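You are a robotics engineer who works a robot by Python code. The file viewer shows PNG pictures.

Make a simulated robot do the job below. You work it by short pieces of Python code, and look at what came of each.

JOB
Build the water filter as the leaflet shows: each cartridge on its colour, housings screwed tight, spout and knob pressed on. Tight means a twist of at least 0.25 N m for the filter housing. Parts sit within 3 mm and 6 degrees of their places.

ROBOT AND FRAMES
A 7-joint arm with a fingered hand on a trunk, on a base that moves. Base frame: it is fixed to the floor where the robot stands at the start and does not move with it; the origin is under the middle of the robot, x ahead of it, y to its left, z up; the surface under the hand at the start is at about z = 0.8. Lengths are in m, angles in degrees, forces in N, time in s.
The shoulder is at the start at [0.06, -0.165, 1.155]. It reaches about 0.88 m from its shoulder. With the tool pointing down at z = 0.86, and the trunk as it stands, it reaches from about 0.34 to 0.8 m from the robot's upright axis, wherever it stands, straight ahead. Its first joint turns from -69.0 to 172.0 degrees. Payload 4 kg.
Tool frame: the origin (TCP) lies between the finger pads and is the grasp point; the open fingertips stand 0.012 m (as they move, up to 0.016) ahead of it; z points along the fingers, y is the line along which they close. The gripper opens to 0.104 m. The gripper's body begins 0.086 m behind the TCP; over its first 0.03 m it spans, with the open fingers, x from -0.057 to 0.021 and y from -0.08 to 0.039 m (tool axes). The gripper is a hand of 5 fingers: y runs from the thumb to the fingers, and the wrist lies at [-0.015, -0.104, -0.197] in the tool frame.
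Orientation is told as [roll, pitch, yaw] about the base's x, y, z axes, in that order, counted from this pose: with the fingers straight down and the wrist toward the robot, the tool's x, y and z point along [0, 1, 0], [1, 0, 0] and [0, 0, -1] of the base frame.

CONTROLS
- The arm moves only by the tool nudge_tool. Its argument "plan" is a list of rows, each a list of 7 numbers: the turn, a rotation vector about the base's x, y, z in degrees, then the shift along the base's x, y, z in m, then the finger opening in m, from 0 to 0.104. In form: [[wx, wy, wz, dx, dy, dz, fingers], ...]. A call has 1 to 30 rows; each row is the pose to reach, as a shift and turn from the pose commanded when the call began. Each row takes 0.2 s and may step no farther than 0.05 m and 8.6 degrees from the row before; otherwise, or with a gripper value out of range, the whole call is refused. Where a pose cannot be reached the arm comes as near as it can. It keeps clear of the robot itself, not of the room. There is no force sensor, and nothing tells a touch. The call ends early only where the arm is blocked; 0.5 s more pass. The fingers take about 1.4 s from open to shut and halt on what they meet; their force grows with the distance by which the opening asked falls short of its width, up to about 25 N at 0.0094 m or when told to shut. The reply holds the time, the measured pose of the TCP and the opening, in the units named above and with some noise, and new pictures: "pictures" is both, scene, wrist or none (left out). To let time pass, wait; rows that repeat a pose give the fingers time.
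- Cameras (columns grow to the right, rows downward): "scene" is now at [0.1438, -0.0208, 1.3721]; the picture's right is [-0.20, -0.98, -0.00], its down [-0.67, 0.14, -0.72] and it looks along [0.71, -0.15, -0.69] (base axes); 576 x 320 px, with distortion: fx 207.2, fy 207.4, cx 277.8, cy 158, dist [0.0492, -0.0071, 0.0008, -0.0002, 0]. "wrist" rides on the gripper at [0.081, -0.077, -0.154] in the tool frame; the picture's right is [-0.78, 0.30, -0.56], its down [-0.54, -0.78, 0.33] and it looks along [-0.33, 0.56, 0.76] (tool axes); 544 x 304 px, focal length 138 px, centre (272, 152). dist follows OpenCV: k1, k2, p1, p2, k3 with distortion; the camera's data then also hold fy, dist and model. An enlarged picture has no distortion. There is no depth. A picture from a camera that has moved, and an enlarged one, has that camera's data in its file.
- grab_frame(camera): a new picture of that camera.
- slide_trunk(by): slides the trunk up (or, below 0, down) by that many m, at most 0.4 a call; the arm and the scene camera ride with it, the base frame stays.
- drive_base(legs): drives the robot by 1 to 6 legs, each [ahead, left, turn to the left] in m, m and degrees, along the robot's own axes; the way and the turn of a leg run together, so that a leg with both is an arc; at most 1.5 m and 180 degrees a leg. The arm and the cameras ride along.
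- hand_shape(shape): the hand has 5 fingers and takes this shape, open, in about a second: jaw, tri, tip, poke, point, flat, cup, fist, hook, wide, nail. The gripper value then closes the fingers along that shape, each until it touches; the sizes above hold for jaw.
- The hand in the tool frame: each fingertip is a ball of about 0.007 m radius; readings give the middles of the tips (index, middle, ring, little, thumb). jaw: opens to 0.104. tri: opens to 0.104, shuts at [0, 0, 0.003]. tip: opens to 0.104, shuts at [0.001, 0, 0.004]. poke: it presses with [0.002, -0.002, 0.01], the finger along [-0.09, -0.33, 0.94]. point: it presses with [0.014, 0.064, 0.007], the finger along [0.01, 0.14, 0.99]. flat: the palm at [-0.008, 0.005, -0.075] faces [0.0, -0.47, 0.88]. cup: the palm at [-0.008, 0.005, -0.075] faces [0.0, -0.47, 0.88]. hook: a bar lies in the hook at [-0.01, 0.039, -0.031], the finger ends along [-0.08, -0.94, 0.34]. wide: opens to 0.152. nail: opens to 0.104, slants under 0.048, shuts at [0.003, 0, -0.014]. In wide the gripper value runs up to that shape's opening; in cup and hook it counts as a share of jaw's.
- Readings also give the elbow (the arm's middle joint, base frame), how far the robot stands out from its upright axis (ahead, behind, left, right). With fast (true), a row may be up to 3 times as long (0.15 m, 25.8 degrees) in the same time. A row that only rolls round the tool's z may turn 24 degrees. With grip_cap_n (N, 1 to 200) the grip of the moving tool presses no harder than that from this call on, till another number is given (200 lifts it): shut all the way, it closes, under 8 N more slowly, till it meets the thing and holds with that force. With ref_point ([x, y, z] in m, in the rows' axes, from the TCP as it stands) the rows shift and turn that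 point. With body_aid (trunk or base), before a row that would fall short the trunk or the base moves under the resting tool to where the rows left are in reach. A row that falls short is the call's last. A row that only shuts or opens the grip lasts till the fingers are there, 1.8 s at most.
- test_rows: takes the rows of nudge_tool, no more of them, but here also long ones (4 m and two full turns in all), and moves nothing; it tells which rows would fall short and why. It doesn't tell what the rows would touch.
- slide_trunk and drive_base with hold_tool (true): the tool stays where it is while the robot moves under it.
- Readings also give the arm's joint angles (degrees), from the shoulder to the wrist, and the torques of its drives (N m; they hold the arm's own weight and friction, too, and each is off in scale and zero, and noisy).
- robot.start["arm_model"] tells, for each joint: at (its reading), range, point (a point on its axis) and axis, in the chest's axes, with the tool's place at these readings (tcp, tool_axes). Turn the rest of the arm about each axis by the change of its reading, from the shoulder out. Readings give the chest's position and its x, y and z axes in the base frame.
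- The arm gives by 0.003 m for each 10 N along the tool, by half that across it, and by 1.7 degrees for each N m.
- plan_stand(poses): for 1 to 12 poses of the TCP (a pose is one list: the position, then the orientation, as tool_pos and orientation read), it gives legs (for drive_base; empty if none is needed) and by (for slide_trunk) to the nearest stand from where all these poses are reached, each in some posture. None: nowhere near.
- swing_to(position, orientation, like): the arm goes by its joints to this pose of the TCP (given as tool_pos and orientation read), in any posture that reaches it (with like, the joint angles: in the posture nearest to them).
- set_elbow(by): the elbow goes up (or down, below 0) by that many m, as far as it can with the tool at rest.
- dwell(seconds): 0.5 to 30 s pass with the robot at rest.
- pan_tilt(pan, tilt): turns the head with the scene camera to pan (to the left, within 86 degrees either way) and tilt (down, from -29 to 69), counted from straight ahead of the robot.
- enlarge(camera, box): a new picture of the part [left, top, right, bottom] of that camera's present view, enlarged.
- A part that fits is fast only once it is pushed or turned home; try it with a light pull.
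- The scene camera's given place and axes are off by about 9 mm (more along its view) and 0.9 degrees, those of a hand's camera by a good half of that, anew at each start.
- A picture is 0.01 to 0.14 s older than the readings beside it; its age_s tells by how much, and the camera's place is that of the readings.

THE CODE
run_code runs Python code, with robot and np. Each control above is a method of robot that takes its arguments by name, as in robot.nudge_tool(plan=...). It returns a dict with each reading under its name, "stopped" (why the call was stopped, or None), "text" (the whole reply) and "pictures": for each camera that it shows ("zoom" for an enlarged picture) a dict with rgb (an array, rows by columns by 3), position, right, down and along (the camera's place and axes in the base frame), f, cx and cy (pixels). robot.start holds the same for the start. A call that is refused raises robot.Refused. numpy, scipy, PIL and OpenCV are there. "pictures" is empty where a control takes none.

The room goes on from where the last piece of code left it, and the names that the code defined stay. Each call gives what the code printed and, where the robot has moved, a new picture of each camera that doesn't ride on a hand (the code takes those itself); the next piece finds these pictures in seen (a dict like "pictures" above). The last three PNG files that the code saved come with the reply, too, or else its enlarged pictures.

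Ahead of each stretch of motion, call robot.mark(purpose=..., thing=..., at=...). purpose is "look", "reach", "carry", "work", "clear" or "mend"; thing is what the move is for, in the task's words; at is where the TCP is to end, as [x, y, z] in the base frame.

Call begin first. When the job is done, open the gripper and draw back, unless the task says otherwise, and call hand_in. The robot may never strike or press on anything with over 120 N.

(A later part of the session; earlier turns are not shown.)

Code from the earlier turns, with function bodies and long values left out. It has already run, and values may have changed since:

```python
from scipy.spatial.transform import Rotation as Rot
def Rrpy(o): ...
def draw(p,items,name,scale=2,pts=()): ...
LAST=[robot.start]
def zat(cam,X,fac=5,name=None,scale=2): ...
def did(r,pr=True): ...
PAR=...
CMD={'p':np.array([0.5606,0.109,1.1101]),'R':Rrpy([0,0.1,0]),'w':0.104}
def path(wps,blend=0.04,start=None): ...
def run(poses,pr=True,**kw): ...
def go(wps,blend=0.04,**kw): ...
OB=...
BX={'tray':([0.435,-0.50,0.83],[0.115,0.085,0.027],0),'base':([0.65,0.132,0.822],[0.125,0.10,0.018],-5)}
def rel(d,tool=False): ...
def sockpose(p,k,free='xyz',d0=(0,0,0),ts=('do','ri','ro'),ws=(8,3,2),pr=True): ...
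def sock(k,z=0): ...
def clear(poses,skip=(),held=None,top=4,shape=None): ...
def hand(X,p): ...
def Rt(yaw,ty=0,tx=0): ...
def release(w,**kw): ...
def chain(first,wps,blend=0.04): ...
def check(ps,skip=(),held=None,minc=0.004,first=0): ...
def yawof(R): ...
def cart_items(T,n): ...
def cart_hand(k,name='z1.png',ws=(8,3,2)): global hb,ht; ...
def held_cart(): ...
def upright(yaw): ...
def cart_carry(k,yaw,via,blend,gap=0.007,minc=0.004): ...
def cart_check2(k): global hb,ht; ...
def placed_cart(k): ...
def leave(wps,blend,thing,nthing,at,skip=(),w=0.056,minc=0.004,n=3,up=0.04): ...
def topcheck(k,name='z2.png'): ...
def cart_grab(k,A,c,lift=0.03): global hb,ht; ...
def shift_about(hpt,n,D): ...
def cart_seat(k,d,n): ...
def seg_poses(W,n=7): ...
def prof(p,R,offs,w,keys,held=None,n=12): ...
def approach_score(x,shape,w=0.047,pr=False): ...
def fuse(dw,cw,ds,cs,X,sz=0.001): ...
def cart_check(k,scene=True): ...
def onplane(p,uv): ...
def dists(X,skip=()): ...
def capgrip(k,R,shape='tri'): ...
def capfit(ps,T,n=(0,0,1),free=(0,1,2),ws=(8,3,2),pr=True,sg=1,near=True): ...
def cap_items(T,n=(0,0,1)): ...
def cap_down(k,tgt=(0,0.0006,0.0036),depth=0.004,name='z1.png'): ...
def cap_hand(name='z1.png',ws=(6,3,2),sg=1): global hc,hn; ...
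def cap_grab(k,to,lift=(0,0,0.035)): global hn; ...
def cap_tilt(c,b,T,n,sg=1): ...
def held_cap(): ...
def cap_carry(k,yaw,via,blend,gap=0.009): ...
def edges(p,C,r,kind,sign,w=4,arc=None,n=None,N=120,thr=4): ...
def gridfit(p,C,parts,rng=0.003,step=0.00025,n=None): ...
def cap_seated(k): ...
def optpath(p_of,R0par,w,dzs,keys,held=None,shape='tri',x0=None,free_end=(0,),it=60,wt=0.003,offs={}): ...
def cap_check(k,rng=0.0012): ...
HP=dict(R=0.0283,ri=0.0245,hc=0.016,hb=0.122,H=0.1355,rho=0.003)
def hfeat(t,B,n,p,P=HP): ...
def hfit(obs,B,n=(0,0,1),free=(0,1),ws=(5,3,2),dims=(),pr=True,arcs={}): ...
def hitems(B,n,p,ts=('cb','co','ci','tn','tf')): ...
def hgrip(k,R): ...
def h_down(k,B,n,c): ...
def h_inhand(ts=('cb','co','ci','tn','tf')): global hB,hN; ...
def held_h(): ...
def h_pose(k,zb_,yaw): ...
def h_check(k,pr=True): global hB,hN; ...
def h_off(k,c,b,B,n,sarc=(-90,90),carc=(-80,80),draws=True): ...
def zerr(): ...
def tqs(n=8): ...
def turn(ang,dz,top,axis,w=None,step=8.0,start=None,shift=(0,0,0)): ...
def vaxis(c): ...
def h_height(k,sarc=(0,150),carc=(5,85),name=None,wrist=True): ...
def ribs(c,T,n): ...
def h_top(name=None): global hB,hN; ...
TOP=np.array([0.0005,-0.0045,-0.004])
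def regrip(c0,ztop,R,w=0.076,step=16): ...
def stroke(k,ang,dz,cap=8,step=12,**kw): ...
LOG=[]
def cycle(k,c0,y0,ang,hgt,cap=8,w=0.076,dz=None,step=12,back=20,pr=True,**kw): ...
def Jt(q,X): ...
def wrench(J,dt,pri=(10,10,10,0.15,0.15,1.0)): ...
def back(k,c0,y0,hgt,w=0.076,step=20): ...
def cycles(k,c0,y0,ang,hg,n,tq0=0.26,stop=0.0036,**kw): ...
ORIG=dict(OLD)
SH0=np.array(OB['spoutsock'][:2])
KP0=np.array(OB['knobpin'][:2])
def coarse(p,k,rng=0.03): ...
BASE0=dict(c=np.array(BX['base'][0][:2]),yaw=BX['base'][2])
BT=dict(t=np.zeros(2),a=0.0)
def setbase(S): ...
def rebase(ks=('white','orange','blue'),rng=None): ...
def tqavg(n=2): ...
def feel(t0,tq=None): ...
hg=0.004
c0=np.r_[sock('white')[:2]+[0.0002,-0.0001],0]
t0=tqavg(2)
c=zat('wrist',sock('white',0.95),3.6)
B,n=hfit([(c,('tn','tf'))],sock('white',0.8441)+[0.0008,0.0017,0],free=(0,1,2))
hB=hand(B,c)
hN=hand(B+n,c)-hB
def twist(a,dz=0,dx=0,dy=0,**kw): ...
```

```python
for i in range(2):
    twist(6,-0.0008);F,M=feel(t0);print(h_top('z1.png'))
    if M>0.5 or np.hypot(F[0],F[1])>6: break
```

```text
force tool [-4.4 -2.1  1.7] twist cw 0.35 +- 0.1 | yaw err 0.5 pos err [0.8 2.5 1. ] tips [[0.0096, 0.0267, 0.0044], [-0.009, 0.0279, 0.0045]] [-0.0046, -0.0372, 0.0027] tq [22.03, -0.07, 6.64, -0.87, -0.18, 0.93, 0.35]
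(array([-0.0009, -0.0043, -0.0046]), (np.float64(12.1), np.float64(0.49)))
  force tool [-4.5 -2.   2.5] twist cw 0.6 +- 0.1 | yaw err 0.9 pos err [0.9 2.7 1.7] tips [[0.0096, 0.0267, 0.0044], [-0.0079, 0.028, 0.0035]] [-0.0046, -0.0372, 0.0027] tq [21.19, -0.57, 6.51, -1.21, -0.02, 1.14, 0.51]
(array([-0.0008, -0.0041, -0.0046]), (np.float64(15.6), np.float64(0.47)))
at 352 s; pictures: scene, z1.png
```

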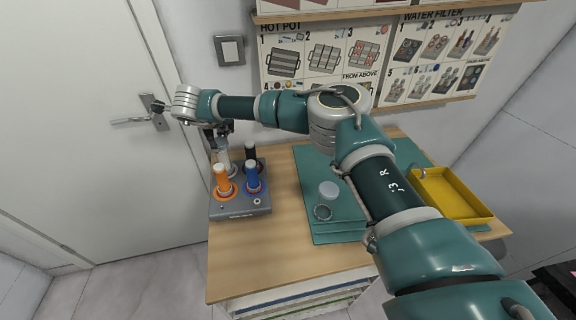

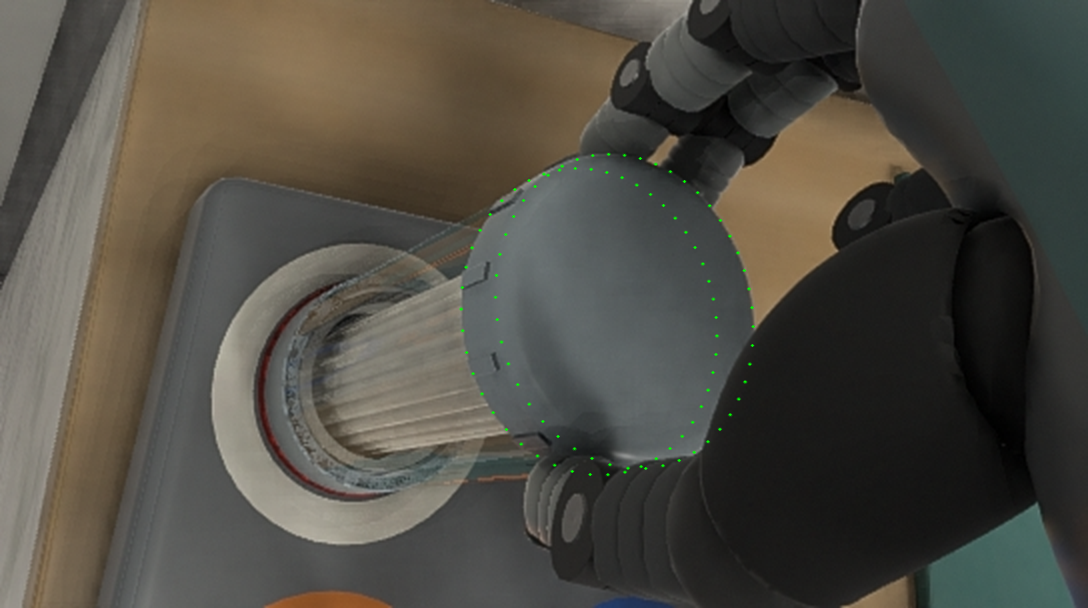

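```python
OB['h_white']=[*sock('white')[:2],0.0293,0.84,0.979]
R=Rt(-20);g=hgrip('H2',R)
p0=CMD['p'].copy()
ps=chain(release(0.078),[(p0+[0,0,0.035],None,None,0.025),((0.69,0.06,1.025),R),(g+[0,0.02,0.078],R),(g+[0,0,0.026],R,None,0.02)],[0.02,0.05,0.035])
check(ps,first=2)
robot.mark(purpose='clear',thing='filter housing',at=list(map(float,ps[3][0])));run(ps[:3],pr=False)
robot.mark(purpose='reach',thing='filter housing',at=list(map(float,g)));r=run(ps[3:]);print(r['fingertips'])
rebase(('white','black','orange','blue'));print(h_height('white',name='z2.png',wrist=False))
X=np.r_[OB['H2'][:2],0.8112];c=zat('wrist',X+[0,0,0.09],3.2)
B,n=hfit([(c,('cb','co','ci','tn','tf'))],X,free=(0,1,2));draw(c,hitems(B,n,c),'z1.png');print(hand(B+n*HP['H'],c),hand(B,c))
for y in range(35,-121,-15):
    Ry=Rt(y);print(y,clear([(sock('black',0.9785)-Ry@TOP,Ry,0.076)],skip=('c_black',),top=3))
```

```text
16 rows: every row is in reach | [('H2', (0.0139, 13)), ('h_white', (0.0165, 0)), ('c_white', (0.0381, 0)), ('c_orange', (0.0463, 0))]
t 357.8 pos [0.6618, -0.254, 0.9691] ori [0.3, -0.1, -20.2] w 0.077 err mm [1.  0.8 1.4] deg [ 0.2 -0.2 -0.2] 
  q [93.4, 67.7, -99.0, 86.9, -115.5, 56.8, -131.1] tq [17.21, -3.13, 9.46, -0.79, -0.33, -0.43, 0.22] chz 1.1926
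[[0.0089, 0.0463, 0.004], [-0.0077, 0.0464, 0.0035], [-0.025, -0.0067, -0.0561], [-0.0364, -0.0071, -0.0617], [-0.0001, -0.0466, 0.0024]]
socket white shift mm [-0.1  0.1  0. ] {'do': 107} med 0.1
socket black shift mm [-0.4  0.   0. ] {'do': 128} med 0.07
socket orange shift mm [-0.2  0.   0. ] {'do': 170} med 0.1
socket blue shift mm [-0.2 -0.1  0. ] {'do': 170} med 0.12
base moved in all by [4.7 8.7] mm -2.06 deg; residual 0.00013
[np.float64(4.0), array([0.1, 0.1])]
housing bottom [ 0.6612 -0.2536  0.8098] tilt [0. 0.] {} [42, 123, 131, 58, 71] med 0.27
[-0.0005  0.0001  0.0233] [-0.0013  0.0001  0.1578]
35 [('ledge', (0.0263, 0)), ('h_white', (0.0265, 0)), ('c_white', (0.0398, 0))]
20 [('ledge', (0.0252, 0)), ('c_blue', (0.0364, 0)), ('h_white', (0.0389, 0))]
5 [('c_blue', (0.031, 0)), ('ledge', (0.0322, 0)), ('h_white', (0.0518, 0))]
-10 [('c_blue', (0.0295, 0)), ('ledge', (0.0299, 0)), ('h_white', (0.0642, 0))]
-25 [('ledge', (0.0261, 0)), ('c_blue', (0.0321, 0)), ('h_white', (0.0535, 0))]
-40 [('ledge', (0.0268, 0)), ('c_blue', (0.0383, 0)), ('h_white', (0.0421, 0))]
-55 [('ledge', (0.028, 0)), ('h_white', (0.0313, 0)), ('c_blue', (0.0469, 0))]
-70 [('h_white', (0.0223, 0)), ('ledge', (0.036, 0)), ('c_white', (0.0392, 0))]
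-85 [('h_white', (0.0167, 0)), ('c_white', (0.0339, 0)), ('ledge', (0.0476, 0))]
-100 [('h_white', (0.0154, 0)), ('c_white', (0.0324, 0)), ('wall', (0.0392, 0))]
-115 [('h_white', (0.0188, 0)), ('wall', (0.0236, 0)), ('c_white', (0.0351, 0))]
at 358 s; pictures: scene, z2.png, z1.png
```

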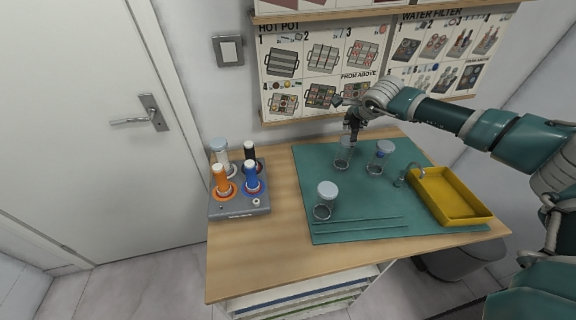

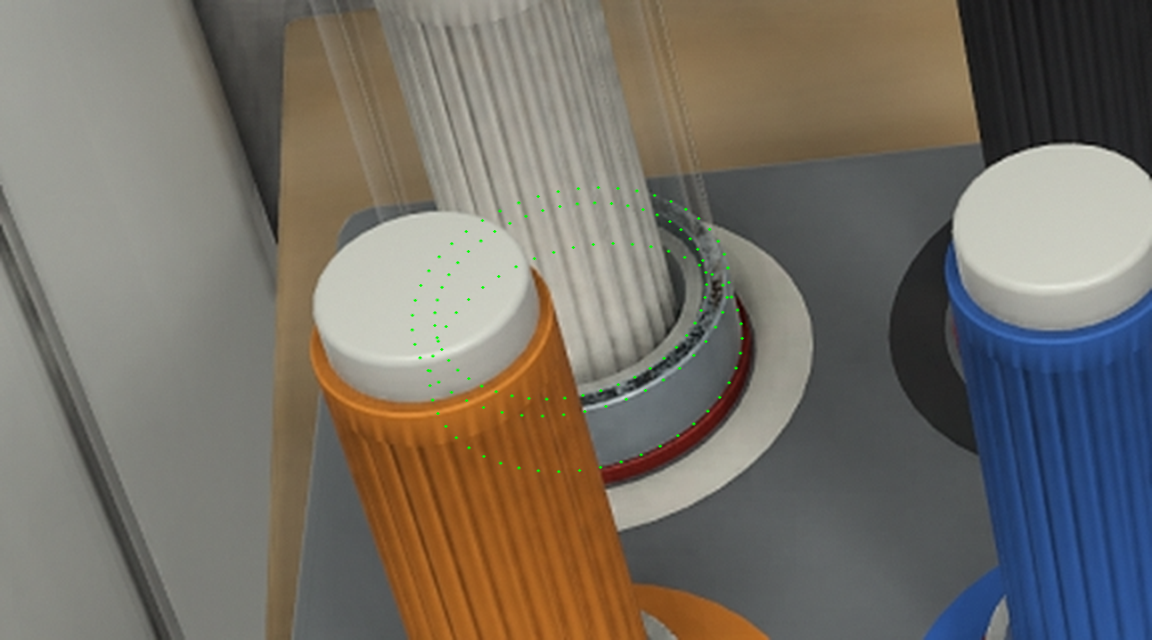

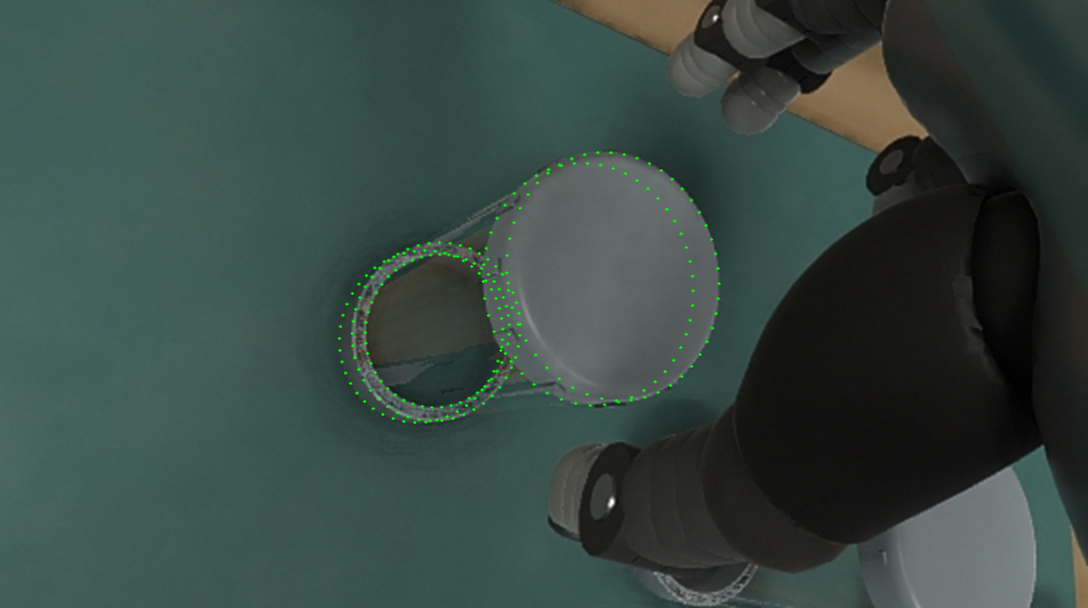

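```python
def h_down(k,B,n,c):
    D=CMD['R']@(hand(B+n*HP['H'],c)-[0.0003,-0.0035,-0.004])
    r=go([(rel([D[0],D[1],D[2]+0.012]),None,None,0.014),(rel(D),None,None,0.006)],0.003)
    c=zat('wrist',B+[0,0,0.09],3.2);B,n=hfit([(c,('cb','co','ci','tn','tf'))],B,free=(0,1,2));t=hand(B+n*HP['H'],c);print('top in hand',t);return B,n,c,t
def h_pick(name,to,B,n,c):
    global hB,hN
    B,n,c,t=h_down(name,B,n,c)
    if np.hypot(t[0],t[1]+0.0035)>0.0025: raise RuntimeError('off centre')
    hB=hand(B,c);hN=hand(B+n,c)-hB
    r=run([(CMD['p'],CMD['R'],0.0)],grip_cap_n=12,pr=False);OB.pop(name)
    robot.mark(purpose='carry',thing='filter housing',at=list(map(float,sock(to,0.984))))
    r=go([(rel([0,0,0.04]),None,None,0.02)]);print(r['fingertips']);return h_inhand()
out=h_pick('H2','black',B,n,c)
```

```text
t 359.1 pos [0.6649, -0.2569, 0.9402] ori [0.3, -0.1, -20.2] w 0.077 err mm [ 0.9 -0.  -0.2] deg [ 0.2 -0.2 -0.2] 
  q [90.5, 66.9, -99.6, 85.2, -117.0, 53.4, -130.0] tq [17.19, -1.69, 9.45, -0.16, -0.46, -0.52, 0.3] chz 1.1926
housing bottom [ 0.6605 -0.2539  0.8108] tilt [0. 0.] {} [48, 130, 146, 54, 52] med 0.32
top in hand [ 0.0007 -0.004  -0.0039]
t 361.8 pos [0.6648, -0.2552, 0.9796] ori [0.3, -0.1, -20.2] w 0.0489 err mm [ 0.8  1.7 -0.8] deg [ 0.2 -0.2 -0.2] 
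  q [97.4, 67.3, -101.7, 86.2, -113.4, 57.5, -132.4] tq [17.27, -3.37, 10.28, -0.02, -0.42, -0.61, 0.27] chz 1.1896
[[0.0097, 0.0318, 0.0042], [-0.0094, 0.0315, 0.0043], [-0.0245, -0.0058, -0.065], [-0.0369, -0.0054, -0.0697], [0.0001, -0.0326, 0.0033]]
housing bottom [ 0.6611 -0.2557  0.8507] tilt [1.16 0.23] {} [68, 95, 100, 52, 49] med 0.26
in hand: bottom [-0.0012 -0.0032  0.1302] top [ 0.0009 -0.0006 -0.0043] axis [ 0.0151  0.0193 -0.9997]
housing bottom [ 0.6605 -0.2557  0.8507] tilt [1.22 0.07] {} [71, 155, 147, 50] med 0.24
at 362 s; pictures: scene, z1.png, z2.png
```

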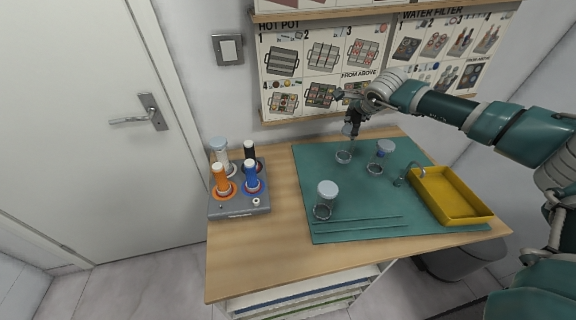

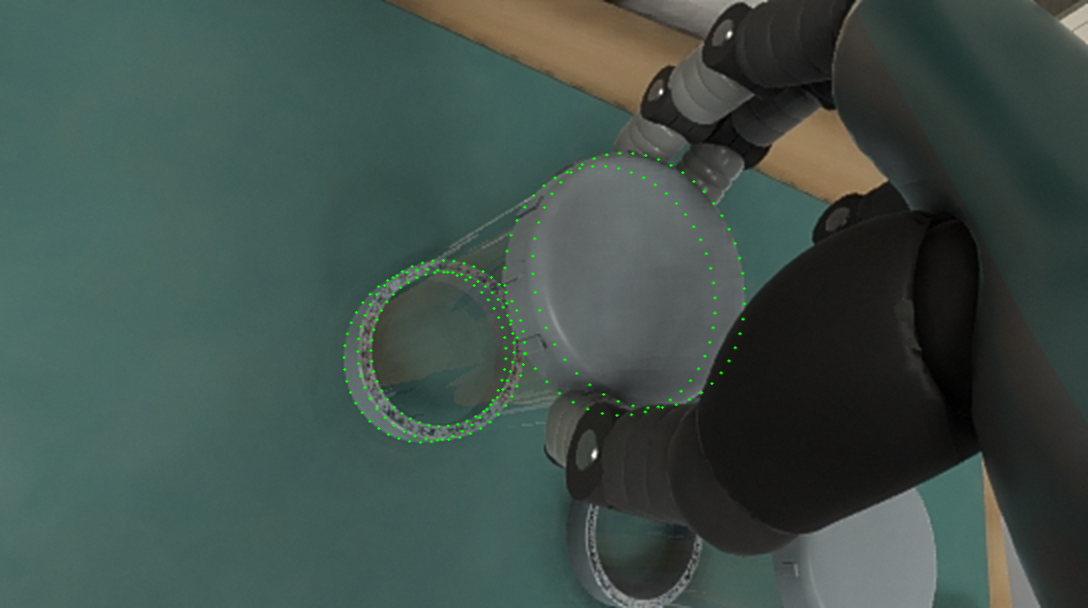

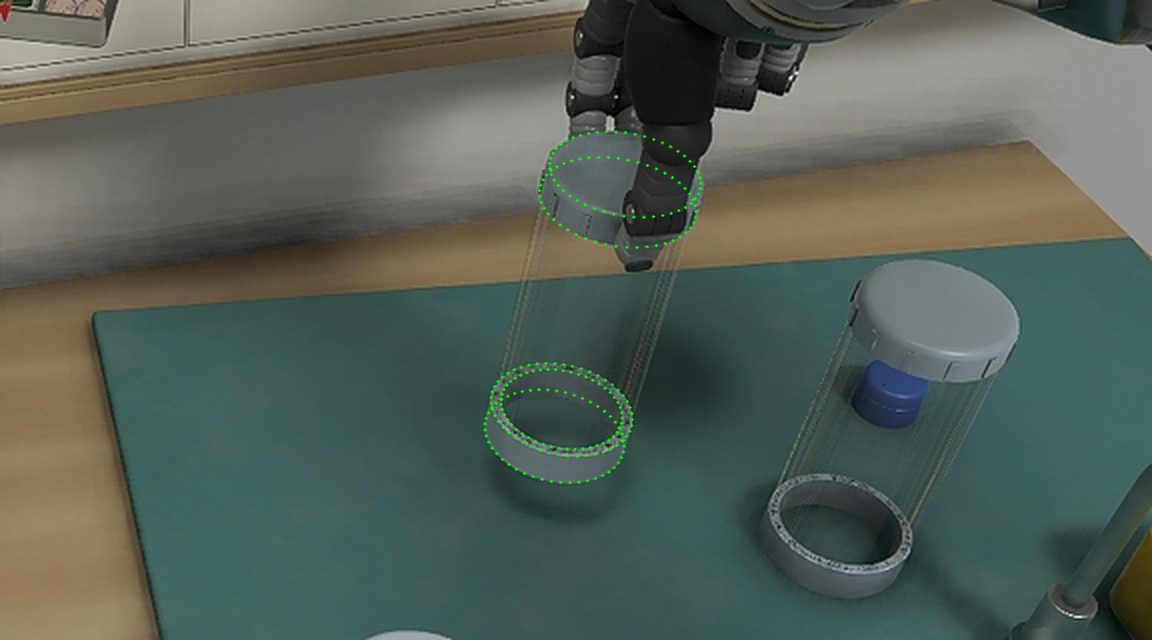

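```python
def h_carry(k,yaw,via,blend):
    p,R=h_pose(k,0.972,yaw);p=p+[-0.0002,-0.0008,0]
    ps=path(via(p,R)+[(p+[0,0,0.02],R),(p-[0,0,0.012],None,None,0.016),(p-[0,0,0.107],None,None,0.024)],blend+[0.012,0.005])
    print('to own cartridge',clear(ps,skip=[x for x in list(OB)+list(BX)+['mat'] if x not in('c_'+k,)],held=held_h(),top=1))
    check(ps,skip=('c_'+k,'boss_'+k,'pin_'+k),held=held_h());return run(ps)
r=h_carry('black',30,lambda p,R:[((0.668,-0.225,1.122),None)],[0.07]);print(r['fingertips'],r["joints allow a turn about the tool's z of"])
cw,c,b,B,n=h_check('black');d=h_off('black',c,b,B,n,sarc=(40,150),carc=(40,88))
```

```text
to own cartridge [('c_black', (0.006, 17))]
18 rows: every row is in reach | [('base', (0.025, 17)), ('ledge', (0.028, 17)), ('h_white', (0.0385, 17)), ('boss_blue', (0.0414, 17))]
t 365.8 pos [0.722, 0.0873, 0.9952] ori [1.4, -1.4, 29.9] w 0.0489 err mm [ 1.3  3.7 -0. ] deg [ 0.6  0.  -0.1] 
  q [92.9, 36.0, -94.0, 79.8, -97.2, 50.8, -162.3] tq [23.08, -1.78, 10.44, 0.07, -0.11, -0.84, 0.28] chz 1.1884
[[0.0097, 0.0318, 0.0042], [-0.0094, 0.0315, 0.0043], [-0.0245, -0.0058, -0.065], [-0.0369, -0.0054, -0.0697], [0.0001, -0.0326, 0.0033]] [130.0, 0.0]
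housing bottom [0.7203 0.0865 0.865 ] tilt [ 0.02 -0.49] {} [70, 92, 101, 50, 53] med 0.3
in hand: bottom [-0.0009 -0.0032  0.1302] top [ 0.0009 -0.0007 -0.0043] axis [ 0.0139  0.0189 -0.9997]
bottom - plate mm: wrist [-0.9  1.6 25. ] scene [-0.9  1.6 25. ] fused [-0.9  1.6 25. ] 1.88 1.98 | socket seen at [ 1.8  0.4 -0.2] [0.  0.1 0. ]
at 366 s; pictures: scene, z1.png, z2.png
```

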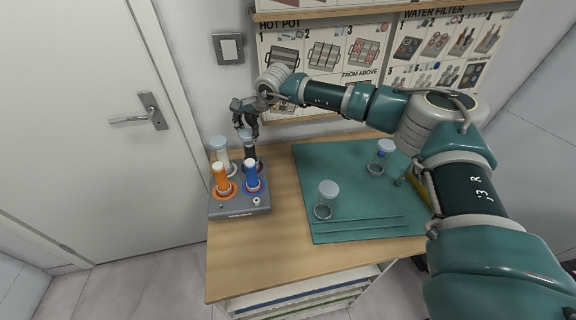

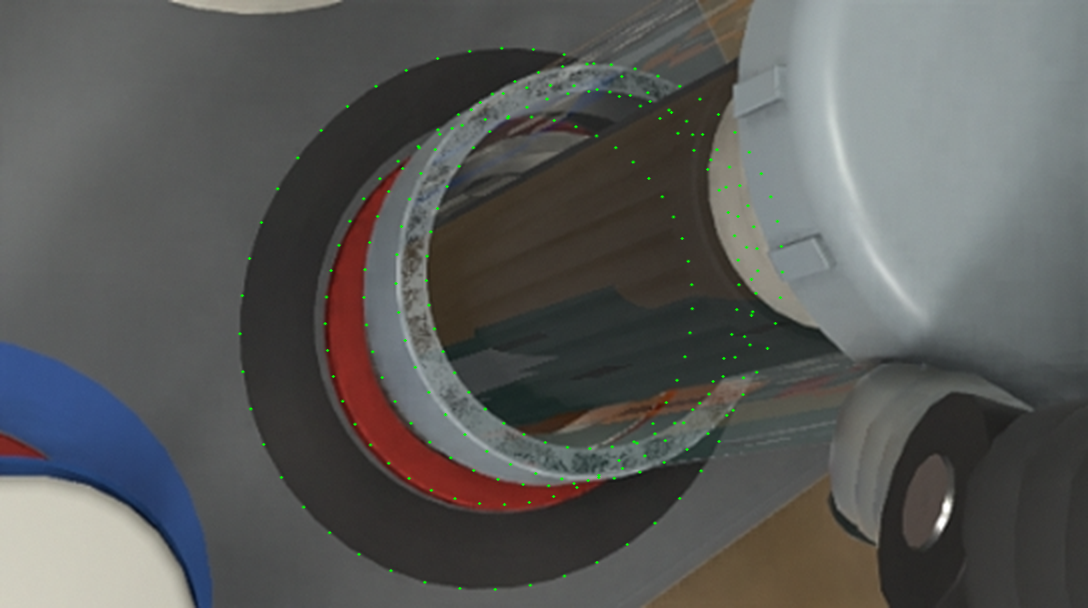

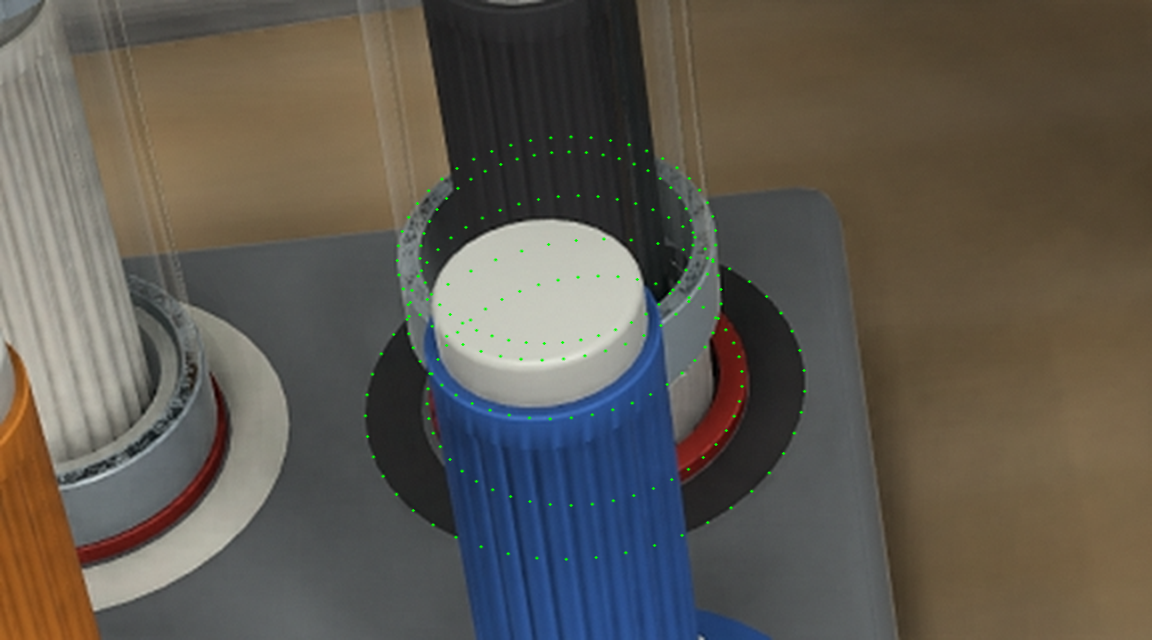

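```python
def h_set(k,d,**kw):
    robot.mark(purpose='carry',thing='filter housing',at=list(map(float,rel([-d[0],-d[1],0.011-d[2]]))))
    r=go([(rel([-d[0],-d[1],0.0205-d[2]]),None,None,0.005),(rel([-d[0],-d[1],0.0112-d[2]]),None,None,0.004)],0.002)
    cw,c,b,B,n=h_check(k);return cw,h_off(k,c,b,B,n,**kw)
ARC={'black':dict(sarc=(40,150),carc=(40,88))}
cw,d=h_set('black',d,**ARC['black'])
```

```text
t 366.9 pos [0.7231, 0.0839, 0.9873] ori [1.2, -1.8, 29.9] w 0.0489 err mm [1.6 1.9 5.9] deg [ 0.6 -0.4 -0.1] 
  q [91.9, 35.8, -94.0, 78.9, -97.5, 49.7, -162.8] tq [17.41, -2.73, 6.06, 0.21, 0.34, 0.03, 0.21] chz 1.1877
housing bottom [0.7213 0.085  0.8584] tilt [ 0.36 -0.32] {} [70, 98, 102, 48, 50] med 0.32
in hand: bottom [-0.0013 -0.0045  0.1293] top [ 0.0006 -0.0005 -0.0051] axis [ 0.0144  0.0302 -0.9994]
bottom - plate mm: wrist [ 1.2 -0.7 18.5] scene [ 0.8 -0.7 18.5] fused [ 1.3 -0.8 17.9] 1.84 1.98 | socket seen at [ 0.8  1.4 -0.2] [0.2 0.  0. ]
at 367 s; pictures: scene, z1.png, z2.png
```

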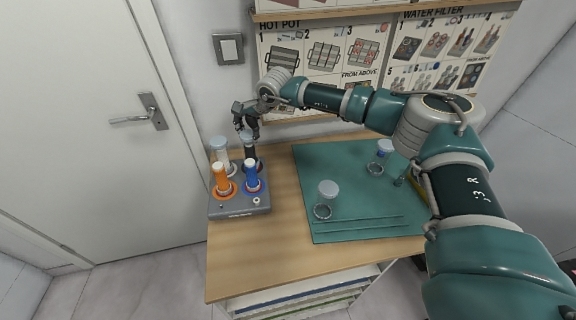

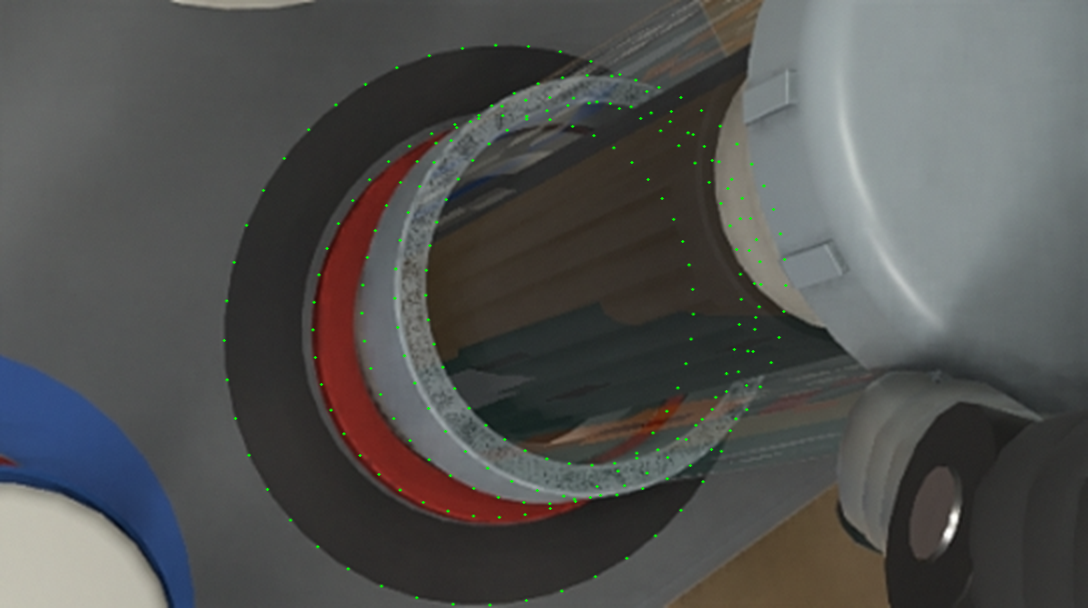

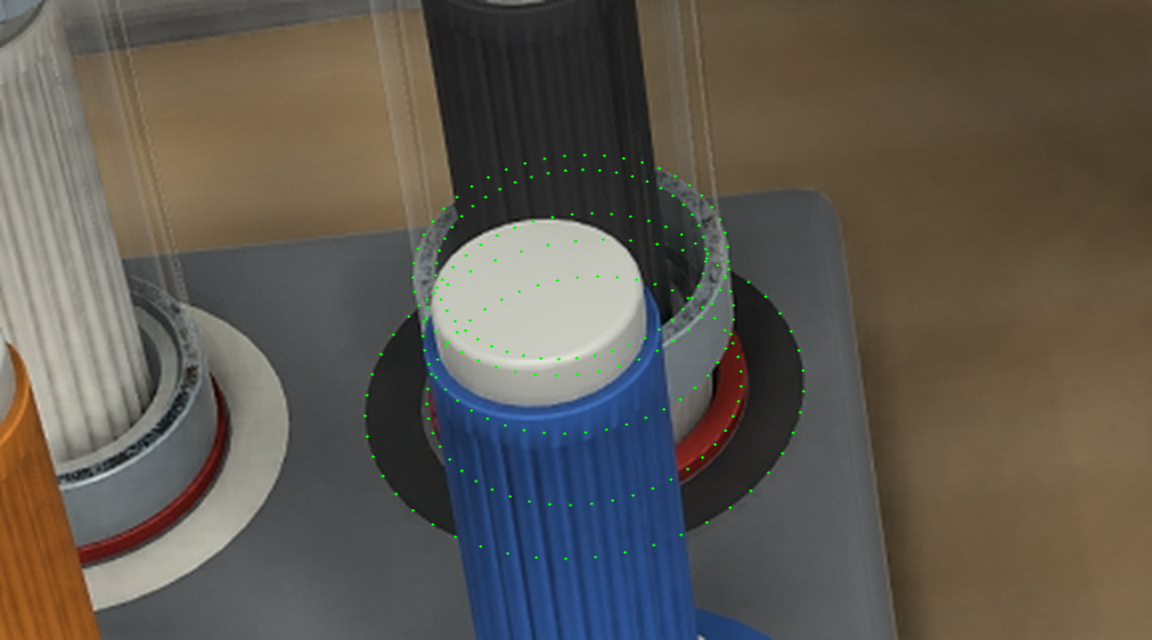

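```python
robot.mark(purpose='mend',thing='filter housing',at=list(map(float,rel([-0.0007,0.0005,0.0088]))))
r=go([(rel([0,0,0.007]),None,None,0.005),(rel([-0.0007,0.0005,0.0088]),None,None,0.003)],0.001)
cw,c,b,B,n=h_check('black');d=h_off('black',c,b,B,n,**ARC['black'])
```

```text
t 367.8 pos [0.723, 0.0843, 0.9921] ori [1.3, -1.4, 29.9] w 0.0489 err mm [2.2 1.8 1.9] deg [ 0.5 -0.  -0.1] 
  q [92.4, 36.0, -93.9, 79.4, -97.3, 50.5, -162.7] tq [22.9, -2.47, 9.75, -0.81, 0.08, -0.72, 0.24] chz 1.1872
housing bottom [0.7195 0.0848 0.8613] tilt [ 0.2  -0.37] {} [71, 98, 104, 45, 51] med 0.37
in hand: bottom [-0.0013 -0.0035  0.1302] top [ 0.0007 -0.0006 -0.0043] axis [ 0.0155  0.0219 -0.9996]
bottom - plate mm: wrist [ 0.4 -0.5 20.7] scene [ 0.7 -0.7 20.7] fused [ 0.2 -0.6 21.1] 1.84 2.08 | socket seen at [-0.2  0.9  0.5] [0.1 0.1 0. ]
at 368 s; pictures: scene, z1.png, z2.png
```

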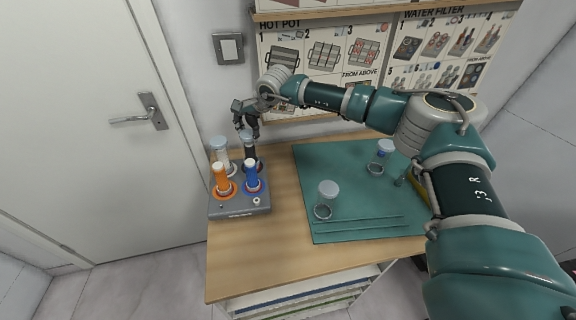

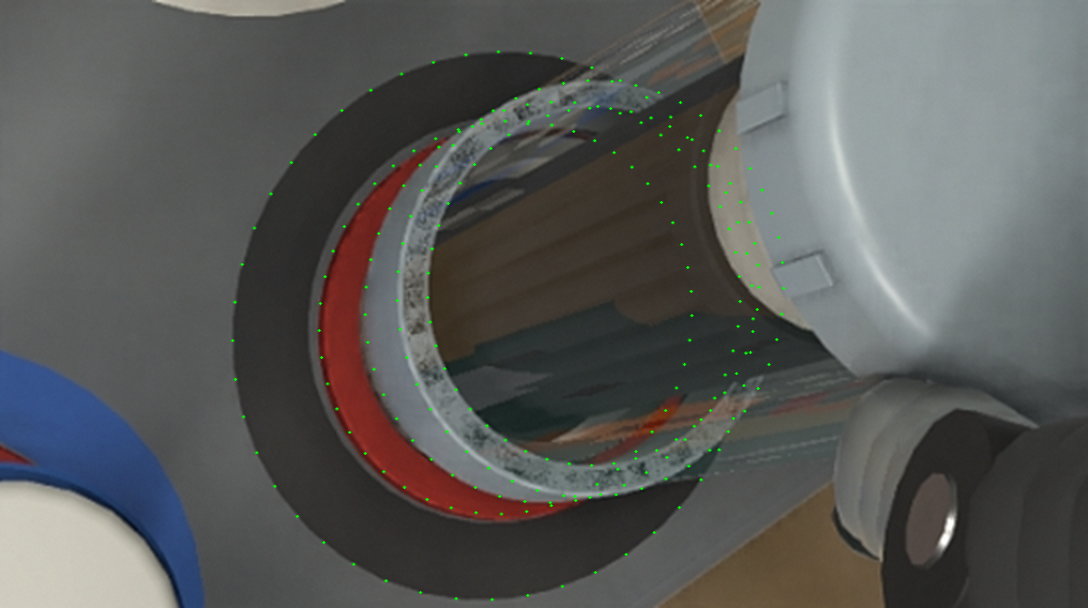

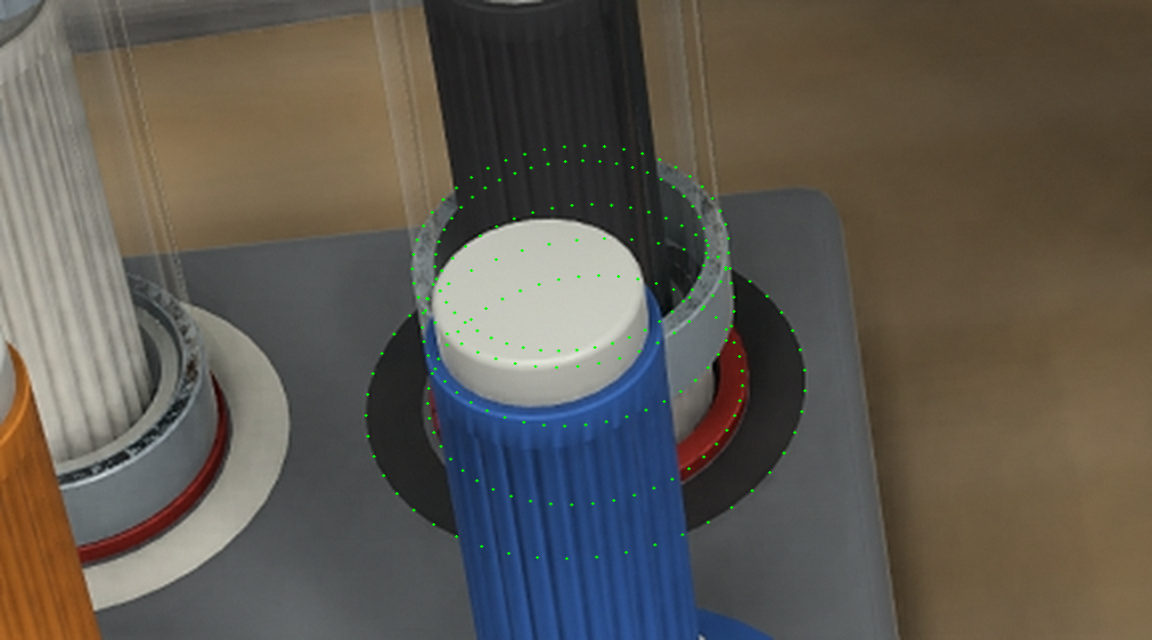

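```python
def h_set(k,d,gain=1.0,extra=(0,0),**kw):
    s=np.r_[-d[:2]*gain+extra,0];t1=LAST[0]['joint torques'][0];e0=LAST[0]['tool_pos'][2]-CMD['p'][2]
    robot.mark(purpose='carry',thing='filter housing',at=list(map(float,rel(s+[0,0,0.011-d[2]]))))
    r=go([(rel(s+[0,0,min(-0.001,0.0205-d[2])]),None,None,0.005),(rel(s+[0,0,0.0145-d[2]]),None,None,0.004)],0.002)
    if zerr()-e0<0.002 and r['joint torques'][0]>t1-1.6: r=go([(rel([0,0,-0.0035]),None,None,0.004)])
    cw,c,b,B,n=h_check(k);return cw,h_off(k,c,b,B,n,**kw)
cw,d=h_set('black',d,extra=(-0.0002,0),**ARC['black'])
```

```text
t 368.5 pos [0.7235, 0.084, 0.9845] ori [1.3, -1.4, 29.9] w 0.0489 err mm [3.1 1.  0.9] deg [ 0.5 -0.  -0.1] 
  q [91.8, 35.9, -94.1, 79.3, -97.7, 49.9, -162.5] tq [22.93, -2.41, 10.37, -0.17, -0.06, -0.95, 0.16] chz 1.1873
t 369.0 pos [0.7228, 0.0845, 0.9817] ori [1.3, -1.4, 29.8] w 0.0489 err mm [2.4 1.5 1.6] deg [ 0.5 -0.  -0.2] 
  q [91.6, 35.9, -94.1, 79.4, -98.0, 49.6, -162.3] tq [20.11, -1.36, 9.04, -0.21, -0.14, -0.35, 0.14] chz 1.1874
housing bottom [0.72   0.0857 0.8524] tilt [ 0.08 -0.01] {} [71, 98, 101, 51, 50] med 0.29
in hand: bottom [-0.0022 -0.0038  0.13  ] top [ 0.0009 -0.0004 -0.0044] axis [ 0.0228  0.0253 -0.9994]
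bottom - plate mm: wrist [ 0.1 -0.  13. ] scene [ 0.2  0.  13. ] fused [ 0.   0.  13.2] 1.88 1.84 | socket seen at [ 0.5  1.2 -0.8] [0.1 0.1 0. ]
at 369 s; pictures: scene, z1.png, z2.png
```

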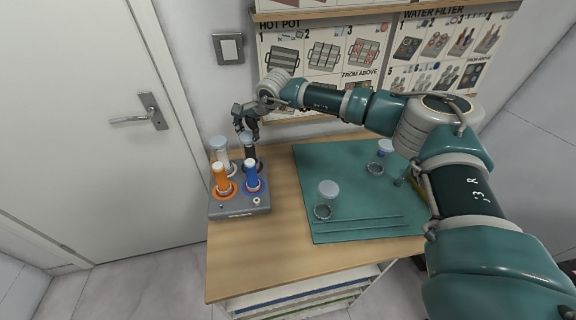

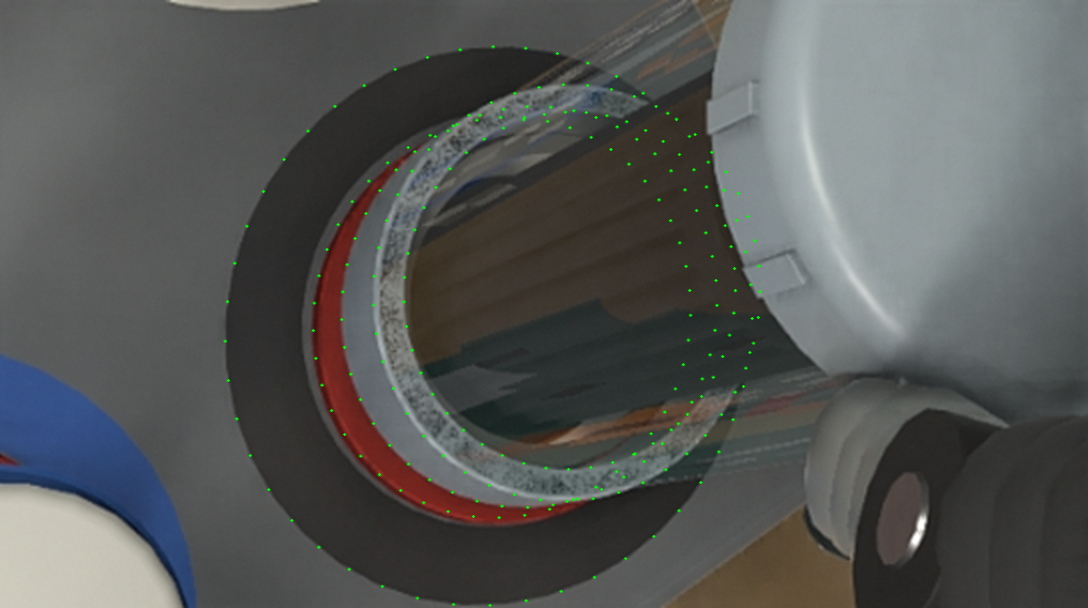

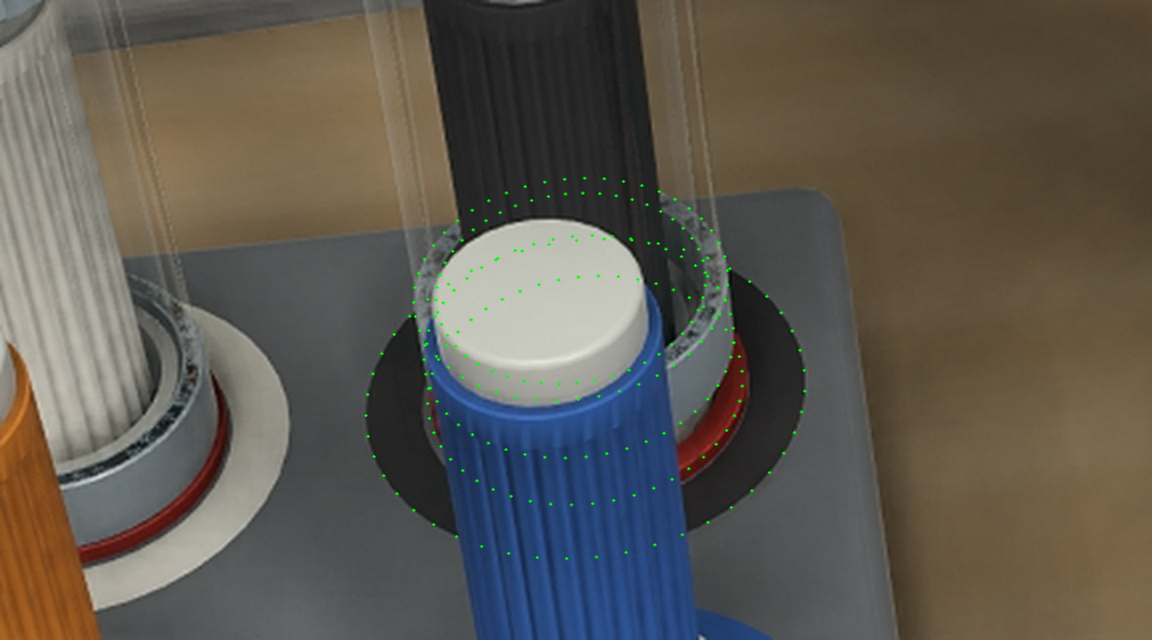

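```python
def first_stroke(k,cw,ang,**kw):
    top=hB+hN*HP['H'];ax=vaxis(cw);c0=CMD['p']+CMD['R']@top;print('axis commanded - socket',((c0-sock(k))[:2]*1e3).round(1));rb=h_top()[1]
    for step in (12,8):
        ps=turn(-ang,-0.0025*ang/360,top,ax,step=step);check(ps,skip=('c_'+k,))
        robot.mark(purpose='work',thing='filter housing',at=list(map(float,ps[-1][0])))
        try: r=run(ps);break
        except robot.Refused as e: print(e)
    t2,rb2=h_top('z1.png');H=h_height(k,name='z2.png',**kw);print('top',t2,'ribs',rb[0],rb2[0],'height',H);return c0,H
TOP=np.array([0.0007,-0.0032,-0.004])
c0,H=first_stroke('black',cw,128,**ARC['black'])
```

```text
axis commanded - socket [ 0.  -0.9]
12 rows: every row is in reach | [('h_white', (0.0252, 11)), ('ledge', (0.0271, 0)), ('c_blue', (0.0401, 3)), ('c_white', (0.0435, 11))]
t 372.0 pos [0.7208, 0.0854, 0.9827] ori [1.6, -1.7, -98.3] w 0.0483 err mm [2.  2.3 3.5] deg [ 0.2 -0.2 -0.3] 
  q [90.9, -2.9, -96.8, 32.4, -114.2, 111.8, -51.5] tq [22.45, -0.74, 4.15, -0.86, -0.27, 0.57, 0.34] chz 1.1882
top [ 0.0012 -0.0008 -0.0043] ribs 22.8 26.4 height [np.float64(12.1), array([0.2, 0.1]), np.float64(12.3)]
at 372 s; pictures: scene, z1.png, z2.png
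```

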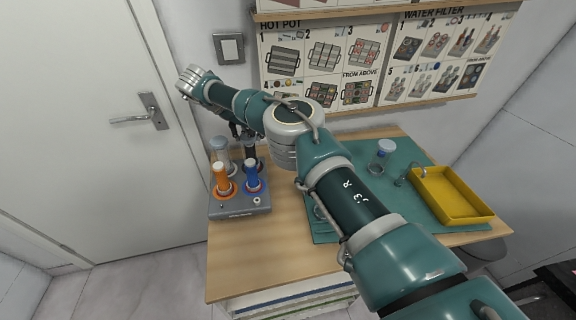

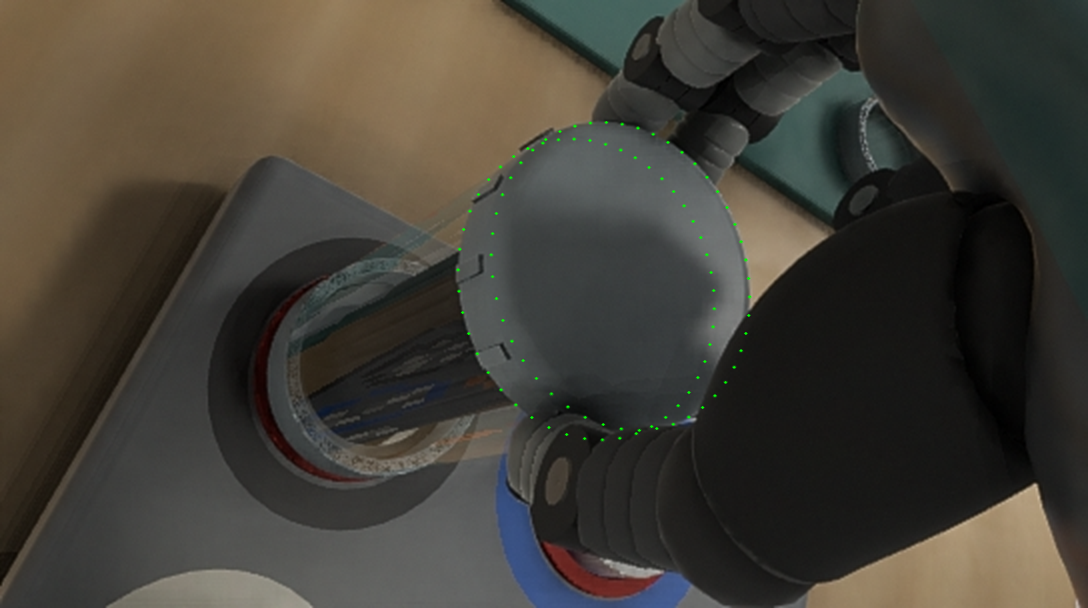

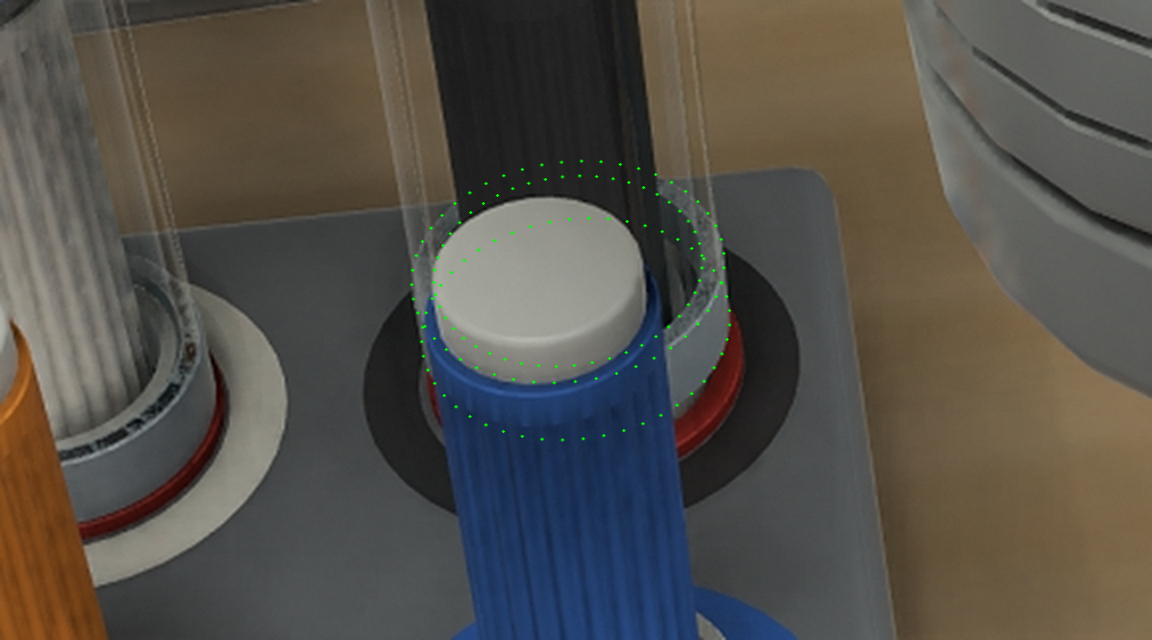

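```python
def cycles(k,c0,y0,ang,hg,n,**kw):
    rb0=h_top()[1][0]
    for i in range(n):
        ex=hg-0.003*ang/360
        if ex<0.00435: break
        yb=yawof(CMD['R'])
        for bk in (20,14,8):
            try: _,rb,r=cycle(k,c0,y0,ang,hg,back=bk,**kw);break
            except robot.Refused as e: print('refused at',bk,e)
        H=LOG[-1][3];hs=[H[0]/1e3,H[2]/1e3-0.00025];ok=[x for x in hs if ex-0.0007<x<hg+0.0005];h2=np.mean(ok+[ex]) if ok else ex
        slip=(rb-rb0+((y0-yb)%360)+15)%30-15;rb0=rb
        print('   height now',round(h2*1e3,2),'slip',round(slip,1));d=hg-h2;hg=h2
        if r['stopped'] or not ok or r['fingertips'][4][0]<-0.005 or abs(slip)>12 or d<0.003*ang/360*0.6: print('look');break
    return hg
c0=np.r_[sock('black')[:2]+[0.0,-0.0005],0]
hg=cycles('black',c0,30,128,0.0121,3,cap=9,**ARC['black'])
```

```text
t 380.1 err [1.9 2.8 1. ] [0.2 0.  0.1] q [92.0, -2.0, -99.0, 32.6, -110.1, 110.9, -52.4] tq [23.66, -0.63, 4.11, -1.48, -0.69, 0.55, 0.4] 
   tips [[0.0084, 0.0286, 0.0039], [-0.0096, 0.0275, 0.0044]] [0.0005, -0.0373, 0.0037] top [ 0.001  -0.0034 -0.0024] ribs 19.0 0.43 height [11.1, [0.2, 0.1], 11.3]
   height now 11.06 slip 0.7
t 387.5 err [ 0.9  2.4 -0.2] [ 0.3 -0.  -0.1] q [92.3, -1.5, -99.8, 33.7, -109.1, 110.8, -51.7] tq [24.13, -0.09, 4.18, -1.8, -0.68, 1.24, 0.31] 
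   tips [[0.0084, 0.0286, 0.0039], [-0.0096, 0.0275, 0.0044]] [0.0005, -0.0373, 0.0037] top [ 0.0014 -0.004  -0.0026] ribs 13.2 0.32 height [10.1, [0.2, 0.1], 10.1]
   height now 9.98 slip 2.2
t 394.3 err [1.3 2.2 0.7] [-0.  -0.2 -0.2] q [92.3, -2.0, -100.6, 32.9, -108.4, 110.6, -51.7] tq [24.8, -0.09, 4.01, -2.06, -0.84, 1.21, 0.21] 
   tips [[0.0084, 0.0286, 0.0039], [-0.0092, 0.0284, 0.0046]] [0.0008, -0.0358, 0.0029] top [ 0.0015 -0.0033 -0.0026] ribs 7.8 0.37 height [9.1, [0.3, 0.1], 9.2]
   height now 8.99 slip 2.6
at 394 s; pictures: scene, z1.png, z2.png
```

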